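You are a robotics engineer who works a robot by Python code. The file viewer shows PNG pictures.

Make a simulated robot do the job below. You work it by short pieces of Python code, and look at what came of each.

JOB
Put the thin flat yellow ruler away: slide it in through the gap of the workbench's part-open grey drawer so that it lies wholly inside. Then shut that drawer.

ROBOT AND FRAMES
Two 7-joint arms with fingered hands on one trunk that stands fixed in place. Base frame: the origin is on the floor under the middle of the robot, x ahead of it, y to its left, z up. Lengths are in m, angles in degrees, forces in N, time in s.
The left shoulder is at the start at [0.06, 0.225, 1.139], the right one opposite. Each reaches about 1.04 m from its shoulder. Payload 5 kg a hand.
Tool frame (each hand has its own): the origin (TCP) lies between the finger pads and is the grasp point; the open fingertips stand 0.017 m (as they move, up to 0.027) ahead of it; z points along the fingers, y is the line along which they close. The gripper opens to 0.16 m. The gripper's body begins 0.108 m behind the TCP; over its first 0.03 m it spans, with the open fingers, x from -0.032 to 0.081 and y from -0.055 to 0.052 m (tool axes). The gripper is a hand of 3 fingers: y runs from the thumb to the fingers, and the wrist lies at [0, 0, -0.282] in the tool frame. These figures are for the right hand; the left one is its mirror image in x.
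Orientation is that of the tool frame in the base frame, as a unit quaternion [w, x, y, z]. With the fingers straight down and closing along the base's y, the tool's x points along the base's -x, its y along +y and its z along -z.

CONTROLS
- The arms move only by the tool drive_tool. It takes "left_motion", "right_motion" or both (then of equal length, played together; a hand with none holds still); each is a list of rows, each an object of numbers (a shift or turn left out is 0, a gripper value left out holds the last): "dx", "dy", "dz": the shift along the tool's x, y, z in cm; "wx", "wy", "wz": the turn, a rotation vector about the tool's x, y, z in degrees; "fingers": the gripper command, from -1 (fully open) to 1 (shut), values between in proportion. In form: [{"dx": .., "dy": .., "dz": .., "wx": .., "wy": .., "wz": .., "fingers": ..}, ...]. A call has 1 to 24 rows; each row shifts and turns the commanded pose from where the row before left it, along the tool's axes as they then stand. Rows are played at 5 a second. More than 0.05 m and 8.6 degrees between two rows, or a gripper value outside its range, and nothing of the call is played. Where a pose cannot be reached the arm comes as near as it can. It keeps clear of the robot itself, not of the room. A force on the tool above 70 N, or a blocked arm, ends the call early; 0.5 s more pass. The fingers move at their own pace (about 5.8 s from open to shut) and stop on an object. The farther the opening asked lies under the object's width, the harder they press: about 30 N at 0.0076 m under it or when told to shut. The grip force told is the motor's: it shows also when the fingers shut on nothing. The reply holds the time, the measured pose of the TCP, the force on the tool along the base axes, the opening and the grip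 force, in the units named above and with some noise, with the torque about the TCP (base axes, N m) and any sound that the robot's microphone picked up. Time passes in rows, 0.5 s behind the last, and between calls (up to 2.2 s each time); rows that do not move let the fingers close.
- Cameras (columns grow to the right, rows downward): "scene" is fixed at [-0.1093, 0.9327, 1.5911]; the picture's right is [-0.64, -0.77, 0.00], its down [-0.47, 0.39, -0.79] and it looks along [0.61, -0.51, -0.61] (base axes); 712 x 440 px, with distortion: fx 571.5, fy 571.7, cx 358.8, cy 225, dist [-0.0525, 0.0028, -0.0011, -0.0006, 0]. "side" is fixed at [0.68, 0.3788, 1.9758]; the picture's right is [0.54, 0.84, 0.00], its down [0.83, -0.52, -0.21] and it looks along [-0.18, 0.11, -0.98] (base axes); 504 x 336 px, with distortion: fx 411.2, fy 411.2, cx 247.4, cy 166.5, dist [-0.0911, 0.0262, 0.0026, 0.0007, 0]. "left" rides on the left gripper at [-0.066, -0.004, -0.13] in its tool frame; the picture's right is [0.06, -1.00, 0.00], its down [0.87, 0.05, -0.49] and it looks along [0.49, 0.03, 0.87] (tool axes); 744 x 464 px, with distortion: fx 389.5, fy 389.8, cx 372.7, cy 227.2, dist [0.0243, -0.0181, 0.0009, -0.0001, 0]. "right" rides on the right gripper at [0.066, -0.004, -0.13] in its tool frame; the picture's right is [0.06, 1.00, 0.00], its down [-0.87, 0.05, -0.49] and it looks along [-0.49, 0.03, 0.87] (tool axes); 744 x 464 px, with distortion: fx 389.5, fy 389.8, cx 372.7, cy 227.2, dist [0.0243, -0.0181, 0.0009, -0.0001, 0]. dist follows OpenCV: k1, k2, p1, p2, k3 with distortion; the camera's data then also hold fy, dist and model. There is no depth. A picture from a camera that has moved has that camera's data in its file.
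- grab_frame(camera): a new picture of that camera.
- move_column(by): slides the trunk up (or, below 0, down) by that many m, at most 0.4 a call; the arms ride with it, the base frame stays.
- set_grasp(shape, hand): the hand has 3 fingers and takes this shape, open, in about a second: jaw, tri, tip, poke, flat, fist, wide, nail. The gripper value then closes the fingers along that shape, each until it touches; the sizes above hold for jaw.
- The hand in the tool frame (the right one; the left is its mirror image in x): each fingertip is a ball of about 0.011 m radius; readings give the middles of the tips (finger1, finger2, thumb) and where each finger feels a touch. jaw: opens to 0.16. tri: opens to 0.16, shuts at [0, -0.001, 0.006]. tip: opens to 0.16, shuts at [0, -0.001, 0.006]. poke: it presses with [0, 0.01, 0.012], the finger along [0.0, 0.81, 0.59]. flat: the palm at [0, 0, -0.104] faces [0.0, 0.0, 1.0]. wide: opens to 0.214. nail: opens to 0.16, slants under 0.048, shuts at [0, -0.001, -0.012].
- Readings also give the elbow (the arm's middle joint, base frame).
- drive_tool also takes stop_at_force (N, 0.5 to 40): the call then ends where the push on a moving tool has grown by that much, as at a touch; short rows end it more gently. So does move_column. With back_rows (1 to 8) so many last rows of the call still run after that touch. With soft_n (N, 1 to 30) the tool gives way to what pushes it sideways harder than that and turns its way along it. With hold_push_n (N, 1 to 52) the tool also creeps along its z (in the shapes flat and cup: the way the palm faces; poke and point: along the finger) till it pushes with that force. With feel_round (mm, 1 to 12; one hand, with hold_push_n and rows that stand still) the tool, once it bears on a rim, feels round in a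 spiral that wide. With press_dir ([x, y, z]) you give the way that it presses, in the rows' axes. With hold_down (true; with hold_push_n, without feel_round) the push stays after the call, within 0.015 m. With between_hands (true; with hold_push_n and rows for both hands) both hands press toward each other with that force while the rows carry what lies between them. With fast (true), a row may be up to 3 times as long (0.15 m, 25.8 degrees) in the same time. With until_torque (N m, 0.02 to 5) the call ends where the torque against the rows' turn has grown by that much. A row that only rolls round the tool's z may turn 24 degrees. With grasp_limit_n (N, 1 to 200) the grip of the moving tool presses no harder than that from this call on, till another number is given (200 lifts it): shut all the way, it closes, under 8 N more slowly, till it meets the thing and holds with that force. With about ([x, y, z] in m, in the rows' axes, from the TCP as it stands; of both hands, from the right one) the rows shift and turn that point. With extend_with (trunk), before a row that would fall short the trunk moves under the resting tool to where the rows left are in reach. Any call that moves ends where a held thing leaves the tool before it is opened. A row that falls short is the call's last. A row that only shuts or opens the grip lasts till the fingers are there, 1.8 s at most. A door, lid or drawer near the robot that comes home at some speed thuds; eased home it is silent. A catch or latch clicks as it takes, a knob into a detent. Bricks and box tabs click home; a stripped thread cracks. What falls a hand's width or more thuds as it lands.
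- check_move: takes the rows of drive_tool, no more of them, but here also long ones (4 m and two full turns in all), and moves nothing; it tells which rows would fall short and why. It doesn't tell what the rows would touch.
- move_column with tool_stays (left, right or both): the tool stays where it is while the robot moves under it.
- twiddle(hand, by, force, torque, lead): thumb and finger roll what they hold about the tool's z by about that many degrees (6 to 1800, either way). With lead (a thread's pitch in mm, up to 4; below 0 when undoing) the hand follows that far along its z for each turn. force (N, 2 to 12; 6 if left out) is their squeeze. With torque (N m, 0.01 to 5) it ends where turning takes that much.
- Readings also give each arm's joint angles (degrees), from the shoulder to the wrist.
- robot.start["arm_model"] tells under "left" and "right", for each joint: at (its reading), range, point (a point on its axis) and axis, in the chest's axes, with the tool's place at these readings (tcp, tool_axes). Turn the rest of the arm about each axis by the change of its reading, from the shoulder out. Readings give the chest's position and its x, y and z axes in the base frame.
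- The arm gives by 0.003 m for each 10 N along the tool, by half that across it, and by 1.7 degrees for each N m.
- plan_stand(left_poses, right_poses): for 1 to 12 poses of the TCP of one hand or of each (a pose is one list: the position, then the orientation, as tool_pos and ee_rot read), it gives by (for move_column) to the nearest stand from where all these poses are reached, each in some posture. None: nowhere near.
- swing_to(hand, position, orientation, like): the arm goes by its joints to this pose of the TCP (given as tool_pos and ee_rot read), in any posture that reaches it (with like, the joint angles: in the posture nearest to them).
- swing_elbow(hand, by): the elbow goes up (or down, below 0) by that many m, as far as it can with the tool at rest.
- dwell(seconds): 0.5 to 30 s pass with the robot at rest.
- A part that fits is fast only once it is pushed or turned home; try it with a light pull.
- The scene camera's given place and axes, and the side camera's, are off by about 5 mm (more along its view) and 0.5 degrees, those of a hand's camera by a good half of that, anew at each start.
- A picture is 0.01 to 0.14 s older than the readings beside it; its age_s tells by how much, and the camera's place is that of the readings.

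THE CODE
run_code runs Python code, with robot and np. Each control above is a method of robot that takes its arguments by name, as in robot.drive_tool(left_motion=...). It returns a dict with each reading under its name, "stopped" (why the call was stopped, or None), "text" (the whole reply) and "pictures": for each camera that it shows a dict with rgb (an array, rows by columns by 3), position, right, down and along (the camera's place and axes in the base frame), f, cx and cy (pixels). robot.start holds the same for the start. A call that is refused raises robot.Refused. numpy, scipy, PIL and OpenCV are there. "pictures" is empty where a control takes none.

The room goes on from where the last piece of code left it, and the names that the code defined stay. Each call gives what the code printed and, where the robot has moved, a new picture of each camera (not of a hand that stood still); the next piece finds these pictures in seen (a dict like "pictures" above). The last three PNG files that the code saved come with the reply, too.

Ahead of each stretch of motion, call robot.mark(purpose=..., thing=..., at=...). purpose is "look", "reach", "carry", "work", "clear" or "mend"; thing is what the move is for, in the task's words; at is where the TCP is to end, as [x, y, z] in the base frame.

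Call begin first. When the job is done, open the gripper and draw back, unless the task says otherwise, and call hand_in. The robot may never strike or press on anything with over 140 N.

Request:
begin()

```text
The code runs in /workdir/runs/start0.
t: 0.0
left_tool_pos: [0.4581, 0.4868, 1.1447]
left_ee_rot: [0.001, 0.0, 1.0, 0.0]
left_ft_force: [-0.5, -1.1, -0.7]
left_moment: [-0.03, 0.01, -0.01]
left_gripper_width: 0.1601
left_grip_force: 0.1
left_shape: jaw
left_fingertips: [[-0.0148, 0.0915, 0.0065], [0.0144, 0.091, 0.0061], [-0.0004, -0.0923, 0.0048]]
left_joint angles: [20.9, 4.7, 0.5, 97.7, -44.3, 84.6, 50.5]
left_elbow: [0.1261, 0.3865, 1.5033]
right_tool_pos: [0.5316, 0.0278, 1.1188]
right_ee_rot: [0.0, 0.0, 1.0, 0.0]
right_ft_force: [-1.1, 0.3, 0.1]
right_moment: [-0.01, 0.01, -0.01]
right_gripper_width: 0.1599
right_grip_force: 0.1
right_shape: jaw
right_fingertips: [[0.0151, 0.0902, 0.0071], [-0.0145, 0.0905, 0.0066], [0.0003, -0.092, 0.0051]]
right_joint angles: [-37.0, 33.4, -3.3, 88.8, -39.5, 82.9, -72.8]
right_elbow: [0.2629, -0.1902, 1.486]
trunk travel left (down, up): [-0.527, 0.063]
chest position: [0.0003, 0.0011, 1.1395]
chest axes: [[1.0, 0.0, -0.0001], [0.0, 1.0, -0.0001], [0.0001, 0.0001, 1.0]]
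at 0 s; pictures: scene, right, left, side
```

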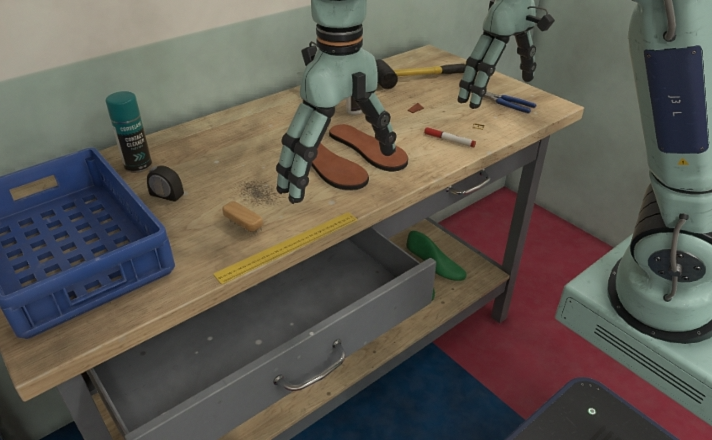

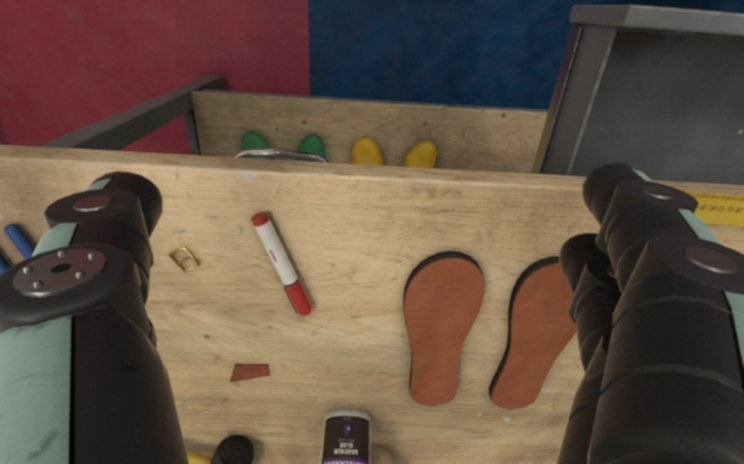

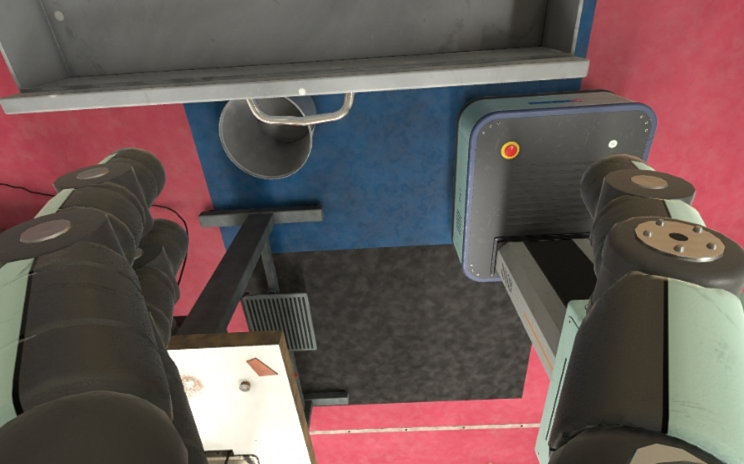

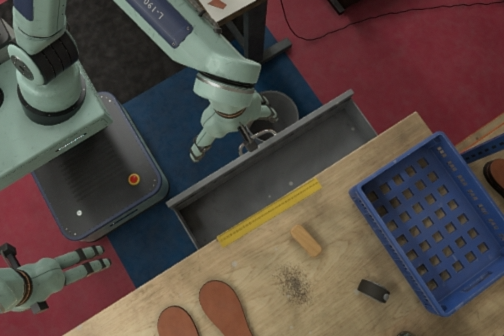

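```python
import numpy as np, cv2, os
from PIL import Image
S=robot.start
print(S.keys())
print(S['text'])
for k,p in S['pictures'].items():
    print(k,{a:(b if a!='rgb' else b.shape) for a,b in p.items()})
    Image.fromarray(p['rgb']).save(f'{k}0.png')
print(S['arm_model'])
def up(rgb,box,s,name):
    im=Image.fromarray(rgb).crop(box); im=im.resize((im.width*s,im.height*s),Image.BICUBIC); im.save(name)
up(S['pictures']['scene']['rgb'],(60,170,480,440),3,'a.png')
up(S['pictures']['side']['rgb'],(150,70,440,290),4,'b.png')
```

```text
dict_keys(['stopped', 'text', 't', 'left_tool_pos', 'left_ee_rot', 'left_ft_force', 'left_moment', 'left_gripper_width', 'left_grip_force', 'left_shape', 'left_fingertips', 'left_joint angles', 'left_elbow', 'right_tool_pos', 'right_ee_rot', 'right_ft_force', 'right_moment', 'right_gripper_width', 'right_grip_force', 'right_shape', 'right_fingertips', 'right_joint angles', 'right_elbow', 'trunk travel left (down, up)', 'chest position', 'chest axes', 'pictures', 'arm_model'])
t: 0.0
left_tool_pos: [0.4581, 0.4868, 1.1447]
left_ee_rot: [0.001, 0.0, 1.0, 0.0]
left_ft_force: [-0.5, -1.1, -0.7]
left_moment: [-0.03, 0.01, -0.01]
left_gripper_width: 0.1601
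left_grip_force: 0.1
left_shape: jaw
left_fingertips: [[-0.0148, 0.0915, 0.0065], [0.0144, 0.091, 0.0061], [-0.0004, -0.0923, 0.0048]]
left_joint angles: [20.9, 4.7, 0.5, 97.7, -44.3, 84.6, 50.5]
left_elbow: [0.1261, 0.3865, 1.5033]
right_tool_pos: [0.5316, 0.0278, 1.1188]
right_ee_rot: [0.0, 0.0, 1.0, 0.0]
right_ft_force: [-1.1, 0.3, 0.1]
right_moment: [-0.01, 0.01, -0.01]
right_gripper_width: 0.1599
right_grip_force: 0.1
right_shape: jaw
right_fingertips: [[0.0151, 0.0902, 0.0071], [-0.0145, 0.0905, 0.0066], [0.0003, -0.092, 0.0051]]
right_joint angles: [-37.0, 33.4, -3.3, 88.8, -39.5, 82.9, -72.8]
right_elbow: [0.2629, -0.1902, 1.486]
trunk travel left (down, up): [-0.527, 0.063]
chest position: [0.0003, 0.0011, 1.1395]
chest axes: [[1.0, 0.0, -0.0001], [0.0, 1.0, -0.0001], [0.0001, 0.0001, 1.0]]
scene {'position': array([-0.1093,  0.9327,  1.5911]), 'right': array([-0.6402, -0.7682,  0.    ]), 'down': array([-0.4694,  0.3912, -0.7916]), 'along': array([ 0.6081, -0.5068, -0.6111]), 'f': 571.5, 'cx': 358.8, 'cy': 225.0, 'fy': 571.7, 'dist': array([-0.0525,  0.0028, -0.0011, -0.0006,  0.    ]), 'model': 'radial', 'age_s': 0.041, 'rgb': (440, 712, 3)}
right {'position': array([0.4636, 0.023 , 1.2486]), 'right': array([-6.29e-02,  9.98e-01,  4.00e-04]), 'down': array([0.8686, 0.0546, 0.4924]), 'along': array([ 0.4914,  0.0313, -0.8704]), 'f': 389.5, 'cx': 372.7, 'cy': 227.2, 'fy': 389.8, 'dist': array([ 0.0243, -0.0181,  0.0009, -0.0001,  0.    ]), 'model': 'radial', 'age_s': 0.05, 'rgb': (464, 744, 3)}
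left {'position': array([0.5245, 0.4836, 1.2753]), 'right': array([-0.061 , -0.9982,  0.0016]), 'down': array([-0.8702,  0.054 ,  0.4896]), 'along': array([-0.4888,  0.0284, -0.8719]), 'f': 389.5, 'cx': 372.7, 'cy': 227.2, 'fy': 389.8, 'dist': array([ 0.0243, -0.0181,  0.0009, -0.0001,  0.    ]), 'model': 'radial', 'age_s': 0.047, 'rgb': (464, 744, 3)}
side {'position': array([0.68  , 0.3788, 1.9758]), 'right': array([0.5352, 0.8447, 0.    ]), 'down': array([ 0.8264, -0.5236, -0.2074]), 'along': array([-0.1752,  0.111 , -0.9783]), 'f': 411.2, 'cx': 247.4, 'cy': 166.5, 'fy': 411.2, 'dist': array([-0.0911,  0.0262,  0.0026,  0.0007,  0.    ]), 'model': 'radial', 'age_s': 0.022, 'rgb': (336, 504, 3)}
{'left': {'at': [20.86, 4.68, 0.48, 97.71, -44.29, 84.65, 50.48], 'range': [[-129.0, 129.0], [-84.0, 118.0], [-147.0, 147.0], [2.0, 147.0], [-164.0, 164.0], [-164.0, 164.0], [-172.0, 172.0]], 'point': [[0.0599, 0.1661, -0.1618], [0.0599, 0.2247, -0.0014], [0.0691, 0.2691, 0.1102], [0.1269, 0.3845, 0.3631], [0.2382, 0.4281, 0.3618], [0.4582, 0.4871, 0.2854], [0.4584, 0.4871, 0.2154]], 'axis': [[-0.0001, 0.3428, 0.9394], [-0.3561, 0.8778, -0.3203], [-0.0761, -0.3689, -0.9263], [-0.3483, 0.8804, -0.322], [-0.9157, -0.2459, 0.318], [-0.5524, 0.6679, 0.4987], [-0.0024, 0.0002, 1.0]], 'slides': [False, False, False, False, False, False, False], 'tcp': [0.4589, 0.4871, 0.0037], 'tool_axes': [[-1.0, -0.0004, -0.0024], [-0.0004, 1.0, -0.0002], [0.0024, -0.0002, -1.0]]}, 'right': {'at': [-36.97, 33.43, -3.29, 88.84, -39.5, 82.92, -72.8], 'range': [[-129.0, 129.0], [-84.0, 118.0], [-147.0, 147.0], [2.0, 147.0], [-164.0, 164.0], [-164.0, 164.0], [-172.0, 172.0]], 'point': [[0.0599, -0.1664, -0.1619], [0.0599, -0.225, -0.0014], [0.113, -0.2219, 0.1067], [0.2639, -0.1909, 0.3451], [0.3607, -0.1207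, 0.3416], [0.531, 0.0275, 0.2594], [0.531, 0.0275, 0.1894]], 'axis': [[0.0001, 0.343, -0.9393], [-0.6015, 0.7504, 0.274], [0.4401, 0.025, 0.8976], [-0.5623, 0.7871, 0.2538], [0.7089, 0.6167, -0.3422], [-0.2557, 0.8275, -0.4999], [0.0001, 0.0004, -1.0]], 'slides': [False, False, False, False, False, False, False], 'tcp': [0.531, 0.0276, -0.0224], 'tool_axes': [[-1.0, 0.0005, -0.0001], [0.0005, 1.0, 0.0004], [0.0001, 0.0004, -1.0]]}}
at 0 s; pictures: side0.png, a.png, b.png
```

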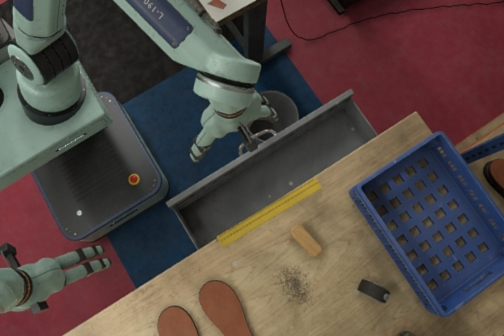

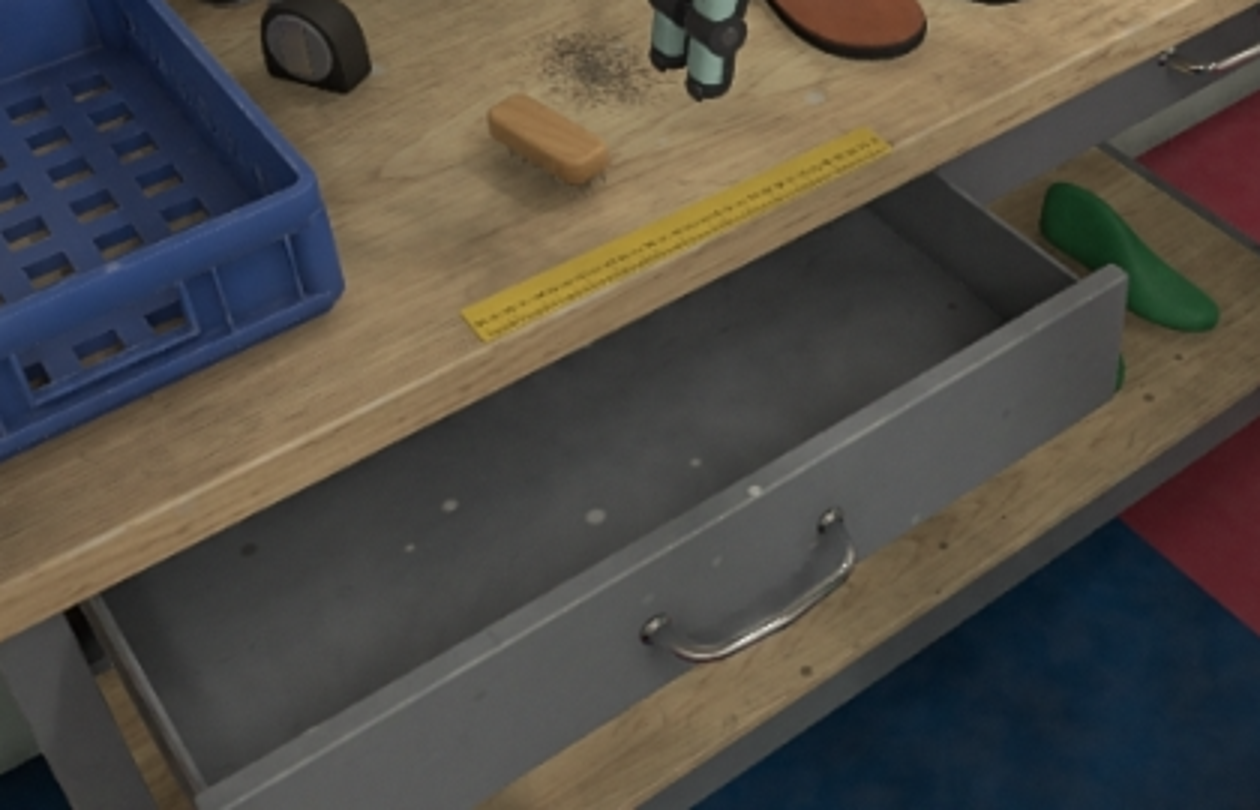

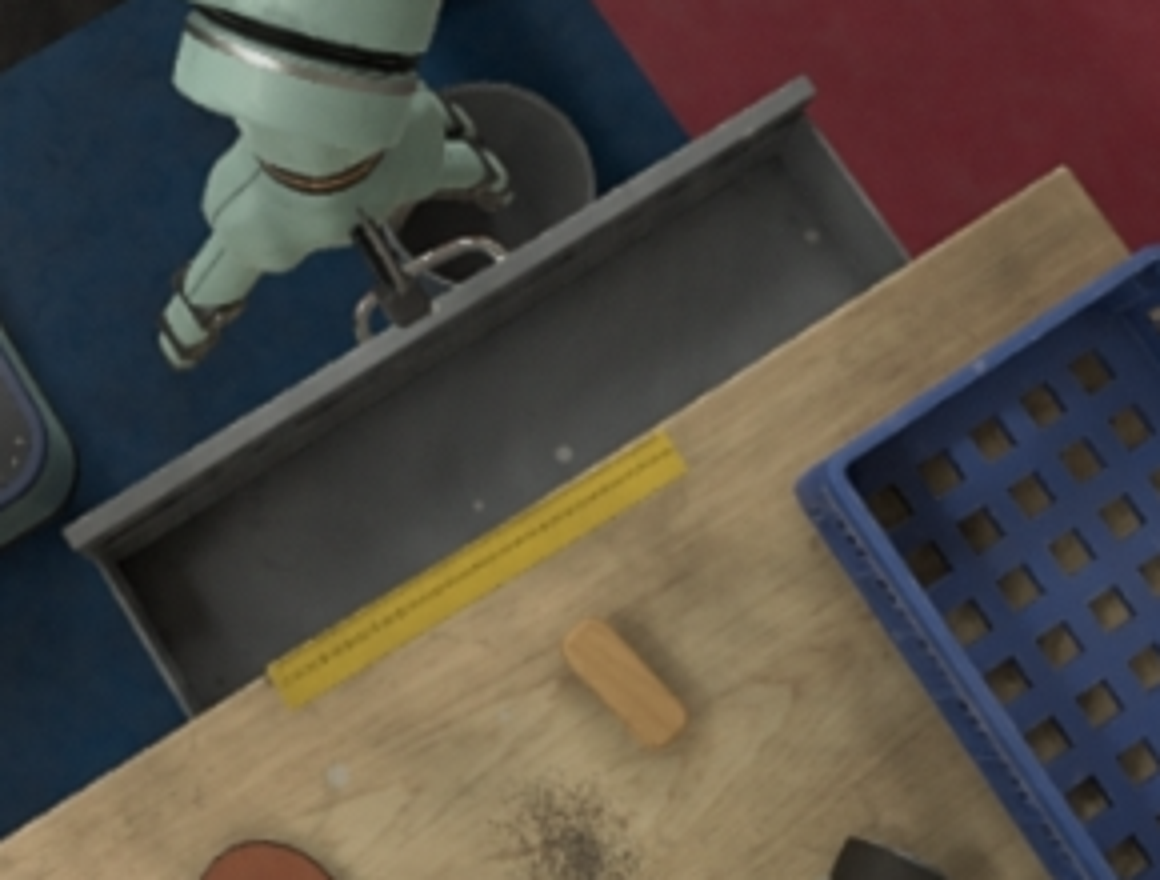

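```python
def ray(p,u,v):
    K=np.array([[p['f'],0,p['cx']],[0,p['fy'],p['cy']],[0,0,1.]])
    n=cv2.undistortPoints(np.array([[[u,v]]],float),K,np.array(p['dist'],float))[0,0]
    d=n[0]*np.array(p['right'])+n[1]*np.array(p['down'])+np.array(p['along'])
    return np.array(p['position'],float),d/np.linalg.norm(d)
def tri(*obs):
    A=np.zeros((3,3));b=np.zeros(3);R=[]
    for p,u,v in obs:
        o,d=ray(p,u,v);M=np.eye(3)-np.outer(d,d);A+=M;b+=M@o;R.append((o,M))
    x=np.linalg.solve(A,b)
    return x,[round(float(np.linalg.norm(M@(x-o))),4) for o,M in R]
def onz(p,u,v,z):
    o,d=ray(p,u,v);return o+d*(z-o[2])/d[2]
def proj(p,X):
    X=np.atleast_2d(X)-np.array(p['position'])
    c=np.stack([X@np.array(p['right']),X@np.array(p['down']),X@np.array(p['along'])],1)
    K=np.array([[p['f'],0,p['cx']],[0,p['fy'],p['cy']],[0,0,1.]])
    return cv2.projectPoints(c,np.zeros(3),np.zeros(3),K,np.array(p['dist'],float))[0][:,0]
np.set_printoptions(precision=4,suppress=True)
P=S['pictures'];sc,sd,L0,R0=P['scene'],P['side'],P['left'],P['right']
a=lambda u,v:(sc,60+(u+.5)/3-.5,170+(v+.5)/3-.5)
b=lambda u,v:(sd,150+(u+.5)/4-.5,70+(v+.5)/4-.5)
for n,o in dict(farL=(a(461,312),b(688,468)),nearL=(a(486,342),b(665,430)),farR=(a(867,126),b(292,709)),nearR=(a(891,149),b(268,668)),
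  frontR_out=(a(1127,275),b(65,530),(L0,588,63)),frontR_in=(a(1112,265),b(75,547)),frontL_out=(b(805,76),(L0,1,103)),
  spot1=(a(596,517),b(563,454)),spot2=(a(696,462),b(478,505)),spotTop=(a(755,491),(L0,302,91)),benchspot=(a(816,97),b(338,775)),
  benchcornerL=((sc,22,386),b(1063,166)),handleR=(a(829,521),(L0,350,95)),handleL=(a(655,629),(L0,250,99))).items():
    print(n,*tri(*o))
up(L0['rgb'],(0,0,744,200),2,'a.png')
up(R0['rgb'],(480,0,744,260),4,'b.png')
```

```text
farL [0.6407 0.6439 0.8923] [0.0045, 0.0045]
nearL [0.6105 0.6451 0.8903] [0.0036, 0.0036]
farR [0.6335 0.3363 0.891 ] [0.0036, 0.0036]
nearR [0.6035 0.3379 0.8896] [0.0049, 0.0049]
frontR_out [0.451  0.2635 0.8382] [0.0029, 0.0107, 0.0093]
frontR_in [0.4587 0.2662 0.8427] [0.0054, 0.0054]
frontL_out [0.4502 0.8917 0.8406] [0.009, 0.009]
spot1 [0.5754 0.6074 0.7382] [0.0059, 0.0059]
spot2 [0.5736 0.5308 0.7387] [0.0057, 0.0057]
spotTop [0.4536 0.566  0.8391] [0.0035, 0.0035]
benchspot [0.6854 0.3398 0.8888] [0.0043, 0.0043]
benchcornerL [0.6045 0.9892 0.892 ] [0.0013, 0.0013]
handleR [0.4394 0.5206 0.7928] [0.0064, 0.0064]
handleL [0.4418 0.6432 0.7869] [0.0078, 0.0078]
at 0 s; pictures: a.png, b.png
```

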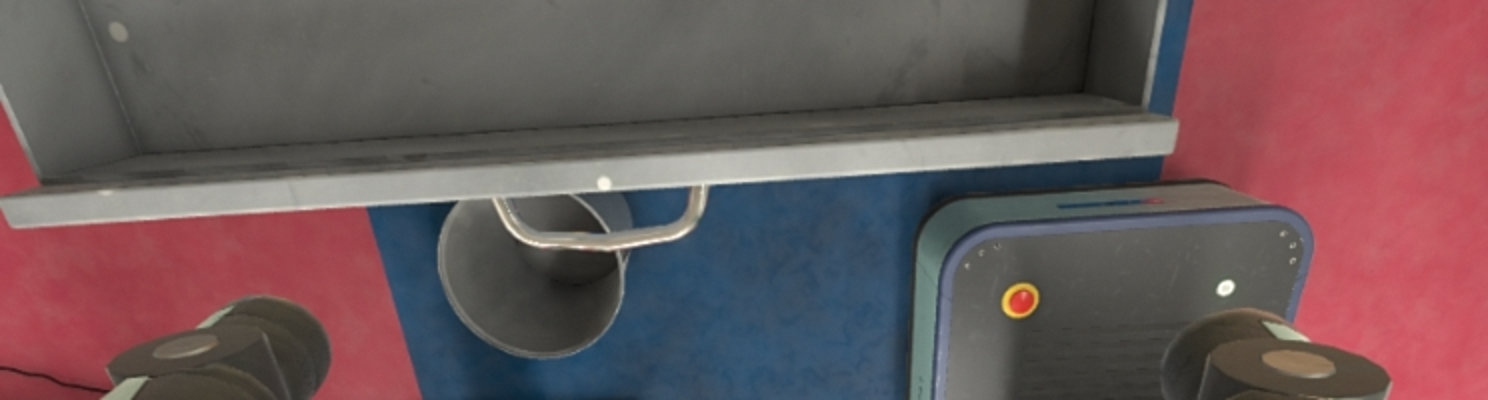

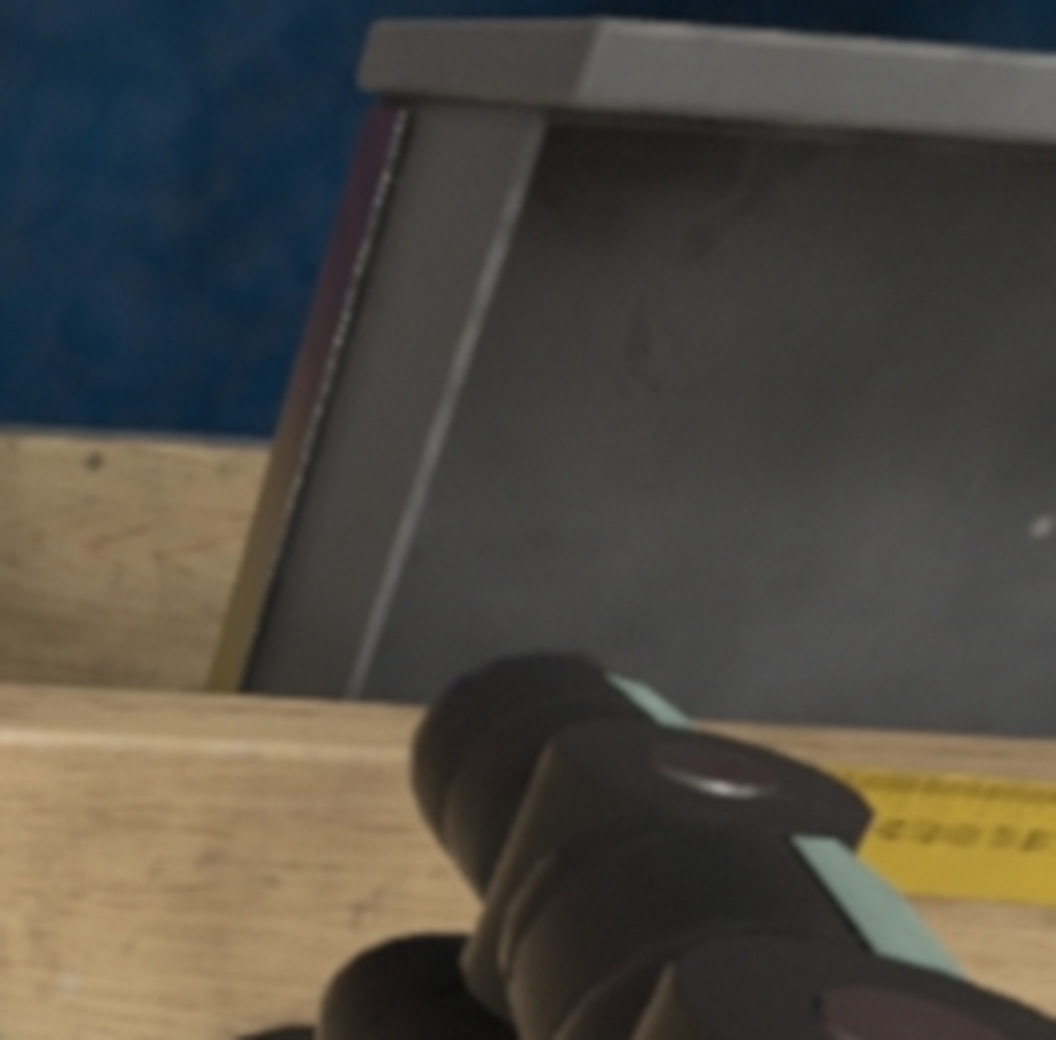

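```python
from scipy.spatial.transform import Rotation as Rot, Slerp
def q2R(q): return Rot.from_quat([q[1],q[2],q[3],q[0]])
def R2q(R): q=R.as_quat(); return [q[3],q[0],q[1],q[2]]
def rows_from(p,R,poses):
    out=[]
    for it in poses:
        p2,R2=np.array(it[0],float),it[1]
        d=R.inv().apply(p2-p)*100; w=np.degrees((R.inv()*R2).as_rotvec())
        r=dict(dx=d[0],dy=d[1],dz=d[2],wx=w[0],wy=w[1],wz=w[2]); r={k:float(v) for k,v in r.items()}
        if len(it)>2 and it[2] is not None: r['fingers']=float(it[2])
        out.append(r);p,R=p2,R2
    return out
def ori(yaw=0,tilt=0):
    # tool y toward +x (fingers far, thumb near), z down; tilt swings the fingertips forward
    B=Rot.from_matrix(np.array([[0,1,0],[1,0,0],[0,0,-1.]]).T)
    return Rot.from_euler('z',yaw,degrees=True)*Rot.from_euler('y',-tilt,degrees=True)*B
p0=np.array(S['left_tool_pos']);Q0=q2R(S['left_ee_rot'])
plan=[([0.618,0.49,0.94],ori()),([0.618,0.49,0.89],ori()),([0.534,0.49,0.89],ori()),([0.534,0.52,0.74],ori()),([0.534,0.52,0.88],ori()),([0.40,0.57,0.88],ori(0,35)),([0.37,0.58,0.80],ori(0,60)),([0.60,0.58,0.79],ori(0,60))]
print(robot.check_move(left_motion=rows_from(p0,Q0,plan))['text'])
fr={k:[robot.grab_frame(camera=k) for _ in range(6)] for k in ['scene','side']}
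print(fr['scene'][0].keys())
avg={k:np.mean([f['pictures'][k]['rgb'] for f in v],0).astype(np.uint8) for k,v in fr.items()}
up(avg['scene'],(330,120,600,320),4,'a.png')
up(avg['scene'],(200,200,380,300),7,'b.png')
up(avg['side'],(200,165,340,260),8,'c.png')
```

```text
every row is in reach
left fingertips at the last pose, as now bent (base frame): [[0.652, 0.565, 0.865], [0.652, 0.595, 0.865], [0.559, 0.58, 0.707]]
dict_keys(['stopped', 'text', 'taken', 'pictures'])
at 0 s; pictures: scene, side, a.png, b.png, c.png
```

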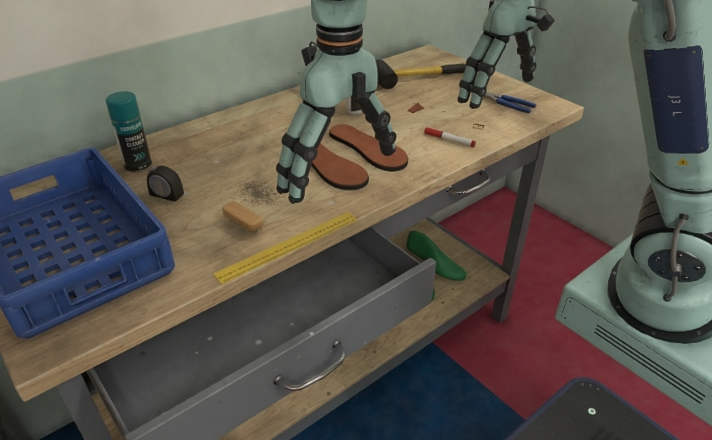

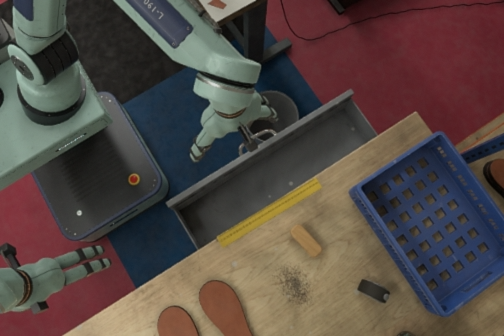

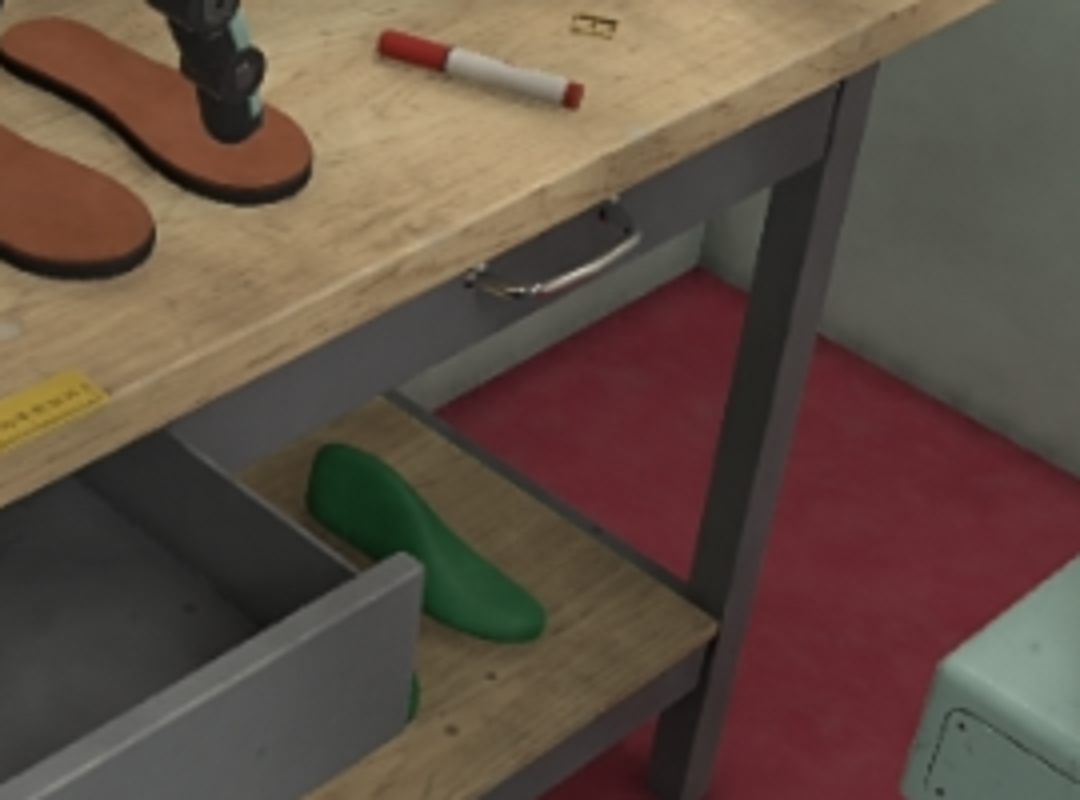

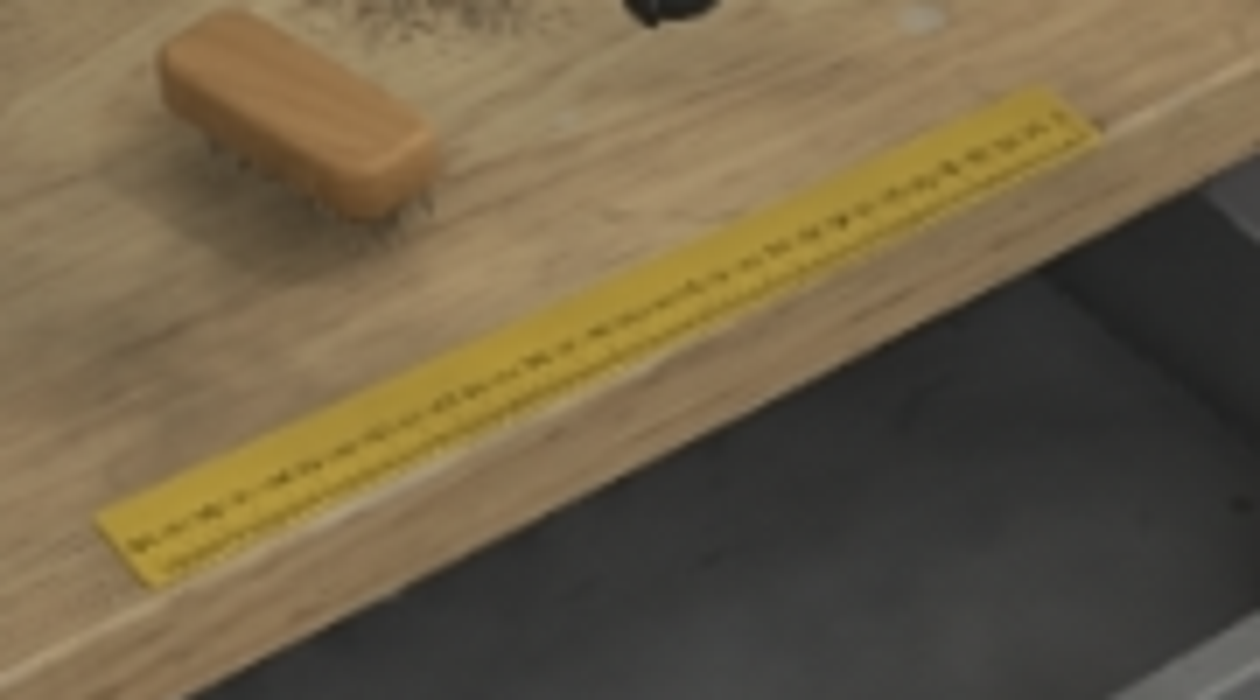

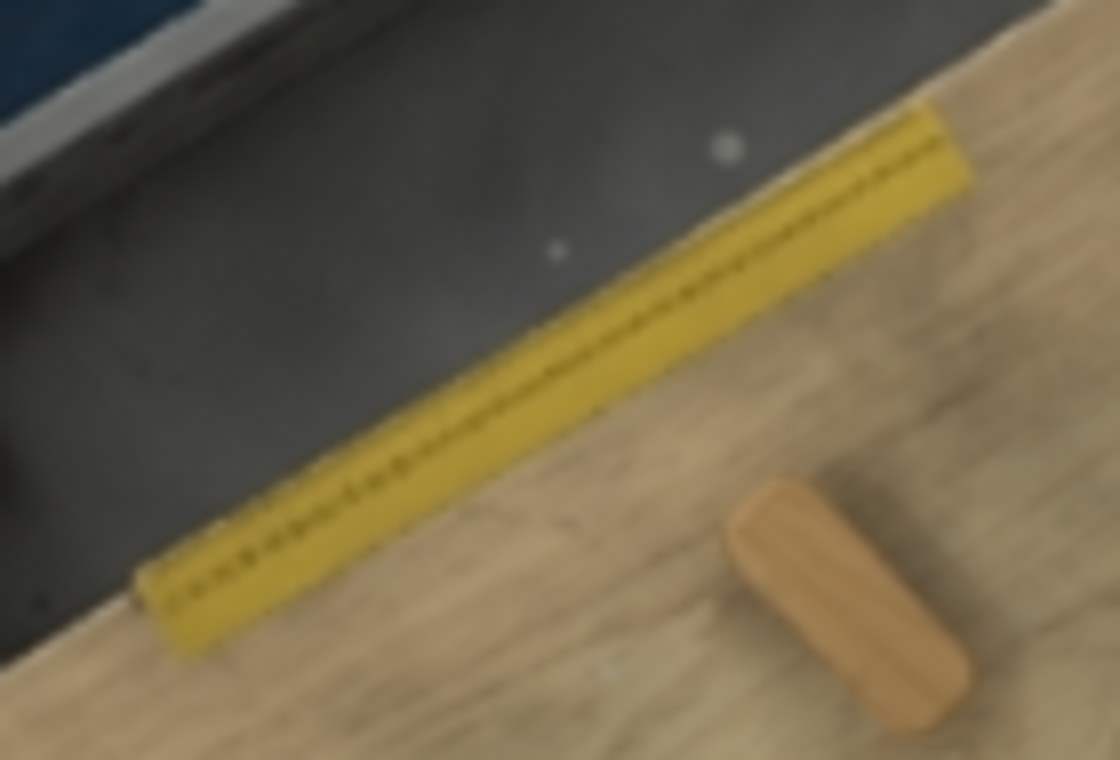

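```python
print('brush',[onz(*b(u,v),0.92) for u,v in [(563,645),(598,618),(688,715),(655,747)]])
print('shut handle',tri((sc,330+585/4,120+272/4),(R0,281,153)))
print('open handle',tri(a(780,625),(L0,300,122)))
def smooth(t): return t*t*(3-2*t)
def fing(w): return 1-2*w/0.16
def show(r):
    for k in ['stopped','t','left_tool_pos','left_ee_rot','left_ft_force','left_moment','left_gripper_width','left_grip_force','left_fingertips','left_joint angles']:
        print(k,r.get(k))
robot.mark(purpose='reach',thing='yellow ruler',at=[0.619,0.491,0.905])
r=robot.set_grasp(shape='nail',hand='left'); print(r['text'])
p0=np.array(r['left_tool_pos']);Q0=q2R(r['left_ee_rot'])
p1=np.array([0.617,0.491,0.96]);Q1=ori(-1.3)
sl=Slerp([0,1],Rot.concatenate([Q0,Q1]))
N=20;poses=[]
for i in range(1,N+1):
    t=i/N;s=smooth(t)
    c=np.array([p1[0],p1[1],p0[2]-0.05])
    p=(1-s)**2*p0+2*s*(1-s)*c+s*s*p1
    poses.append((p,sl(smooth(min(1,t/0.9))),fing(0.044)))
r=robot.drive_tool(left_motion=rows_from(p0,Q0,poses));print(r['text'])
cmd=(p1,Q1)
```

```text
brush [array([0.6909, 0.5014, 0.92  ]), array([0.6887, 0.5297, 0.92  ]), array([0.7702, 0.544 , 0.92  ]), array([0.7754, 0.5152, 0.92  ])]
shut handle (array([ 0.6347, -0.0831,  0.7678]), [0.0011, 0.0011])
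open handle (array([0.4067, 0.5857, 0.7789]), [0.004, 0.004])
t: 0.9
left_tool_pos: [0.4583, 0.487, 1.1446]
left_ee_rot: [0.001, 0.0, 1.0, 0.0]
left_ft_force: [0.1, 0.1, 0.4]
left_moment: [0.01, 0.0, 0.01]
left_gripper_width: 0.1601
left_grip_force: 0.0
left_shape: nail
left_fingertips: [[-0.0148, 0.0915, 0.0065], [0.0144, 0.091, 0.0061], [-0.0004, -0.0923, 0.0048]]
left_joint angles: [20.9, 4.7, 0.5, 97.7, -44.3, 84.6, 50.5]
left_elbow: [0.1261, 0.3865, 1.5033]
right_tool_pos: [0.5317, 0.028, 1.1188]
right_ee_rot: [0.0, 0.0, 1.0, 0.0]
right_ft_force: [0.9, 0.7, -0.6]
right_moment: [0.0, -0.01, -0.02]
right_gripper_width: 0.1599
right_grip_force: 0.0
right_shape: jaw
right_fingertips: [[0.0151, 0.0902, 0.0071], [-0.0145, 0.0905, 0.0066], [0.0003, -0.092, 0.0051]]
right_joint angles: [-37.0, 33.5, -3.3, 88.8, -39.5, 82.9, -72.8]
right_elbow: [0.2629, -0.1902, 1.486]
trunk travel left (down, up): [-0.527, 0.063]
chest position: [0.0003, 0.0011, 1.1394]
chest axes: [[1.0, 0.0, -0.0001], [0.0, 1.0, -0.0001], [0.0001, 0.0001, 1.0]]
t: 5.4
left_tool_pos: [0.6182, 0.4903, 0.9593]
left_ee_rot: [-0.001, 0.716, 0.698, -0.001]
left_ft_force: [-0.1, -0.3, -0.8]
left_moment: [0.02, -0.02, -0.01]
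left_gripper_width: 0.0431
left_grip_force: 0.2
left_shape: nail
left_fingertips: [[-0.0146, 0.0321, -0.0119], [0.0145, 0.0323, -0.0118], [0.0002, -0.0338, -0.0129]]
left_joint angles: [27.1, 35.6, 9.6, 80.4, -48.1, 71.4, -27.4]
left_elbow: [0.2976, 0.4357, 1.3845]
right_tool_pos: [0.5318, 0.028, 1.1187]
right_ee_rot: [0.0, 0.0, 1.0, 0.0]
right_ft_force: [-0.2, -0.5, 0.3]
right_moment: [0.04, -0.02, -0.02]
right_gripper_width: 0.1599
right_grip_force: 0.0
right_shape: jaw
right_fingertips: [[0.0151, 0.0902, 0.0071], [-0.0145, 0.0905, 0.0066], [0.0003, -0.092, 0.0051]]
right_joint angles: [-37.0, 33.5, -3.3, 88.8, -39.5, 82.9, -72.8]
right_elbow: [0.2629, -0.1902, 1.486]
left joints allow a turn about the tool's z of: [150.0, -310.0]
trunk travel left (down, up): [-0.527, 0.063]
chest position: [0.0004, 0.0012, 1.1394]
chest axes: [[1.0, 0.0, -0.0002], [0.0, 1.0, -0.0001], [0.0002, 0.0001, 1.0]]
at 5 s; pictures: scene, left, side
```

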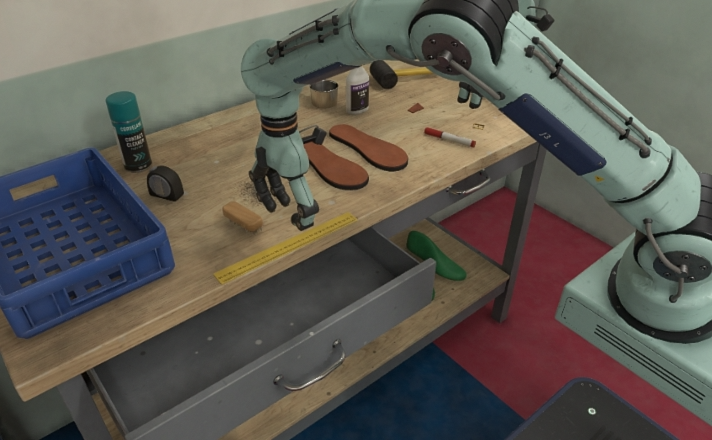

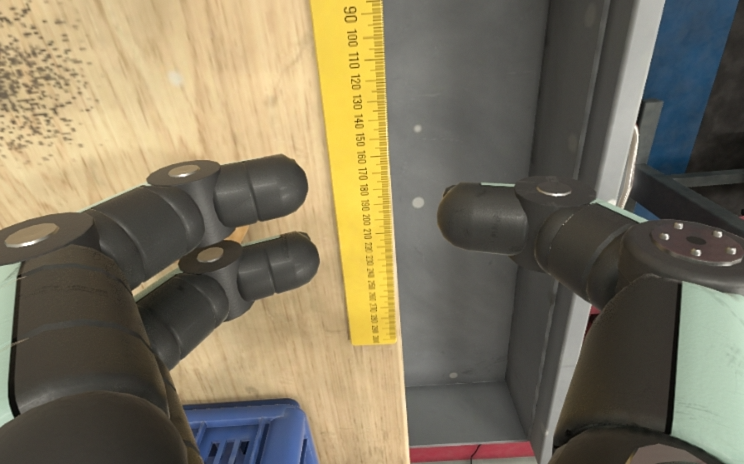

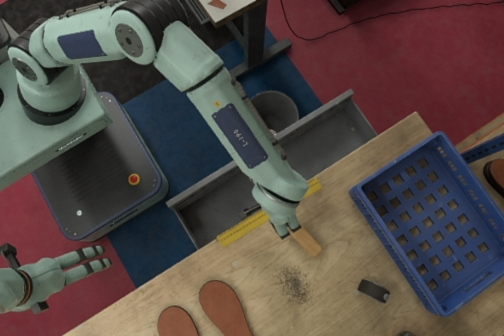

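```python
L1=seen['left'];sc1=seen['scene'];sd1=seen['side'];r1=r
print({k:v for k,v in L1.items() if k!='rgb'})
pT=np.array(r['left_tool_pos']);RT=q2R(r['left_ee_rot'])
tips=pT+RT.apply(np.array(r['left_fingertips']))
print('tips',tips,proj(L1,tips),proj(sc1,tips))
im=cv2.resize(L1['rgb'],None,fx=2,fy=2,interpolation=cv2.INTER_CUBIC)
for t,(u,v) in zip(tips,proj(L1,tips)):
    rad=0.011/np.linalg.norm(t-L1['position'])*389.5
    cv2.circle(im,(int(2*u+.5),int(2*v+.5)),int(2*rad),(255,0,0),1)
Image.fromarray(im).save('a.png')
up(sc1['rgb'],(220,90,360,250),7,'b.png')
for n,o in dict(farL=(a(461,312),b(688,468),(L1,352,345)),nearL=(a(486,342),b(665,430),(L1,396,343)),spot1=(a(596,517),b(563,454),(L1,418.5,202)),spot2=(a(696,462),b(478,505),(L1,417.5,128.5))).items():
    print(n,*tri(*o))
hsv=cv2.cvtColor(L1['rgb'],cv2.COLOR_RGB2HSV)
for v in [5,50,100,150,200,250,300,338]:
    m=np.where((hsv[v,300:420,1]>120)&(hsv[v,300:420,0]>18)&(hsv[v,300:420,0]<32))[0]+300
    print(v,m.min(),m.max(),onz(L1,m.min()-.5,v,0.891),onz(L1,m.max()+.5,v,0.891))
```

```text
{'position': array([0.6125, 0.4253, 1.0904]), 'right': array([-0.9962,  0.087 ,  0.0053]), 'down': array([0.0783, 0.8669, 0.4923]), 'along': array([ 0.0383,  0.491 , -0.8704]), 'f': 389.5, 'cx': 372.7, 'cy': 227.2, 'fy': 389.8, 'dist': array([ 0.0243, -0.0181,  0.0009, -0.0001,  0.    ]), 'model': 'radial', 'age_s': 0.046}
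tips [[0.65   0.4749 0.9711]
 [0.6509 0.504  0.971 ]
 [0.5845 0.4914 0.9723]] [[271.4771 188.6475]
 [285.928  260.9166]
 [468.8131 218.285 ]] [[287.2414 201.1772]
 [273.9301 206.8081]
 [300.1446 220.2739]]
farL [0.6437 0.6423 0.8861] [0.0059, 0.0055, 0.0042]
nearL [0.6125 0.6437 0.8851] [0.0051, 0.0041, 0.0035]
spot1 [0.5777 0.6055 0.7331] [0.007, 0.0062, 0.0037]
spot2 [0.576  0.5289 0.7346] [0.0062, 0.0063, 0.0034]
5 309 381 [0.6397 0.4227 0.891 ] [0.6075 0.4255 0.891 ]
50 315 382 [0.64   0.4408 0.891 ] [0.6085 0.4436 0.891 ]
100 321 384 [0.6407 0.4634 0.891 ] [0.6091 0.4662 0.891 ]
150 327 386 [0.6415 0.4889 0.891 ] [0.6099 0.4917 0.891 ]
200 333 389 [0.6424 0.5181 0.891 ] [0.6103 0.521  0.891 ]
250 339 391 [0.6434 0.5518 0.891 ] [0.6113 0.5547 0.891 ]
300 345 394 [0.6445 0.5908 0.891 ] [0.6118 0.5938 0.891 ]
338 348 395 [0.6465 0.6247 0.891 ] [0.6131 0.6278 0.891 ]
at 5 s; pictures: a.png, b.png
```

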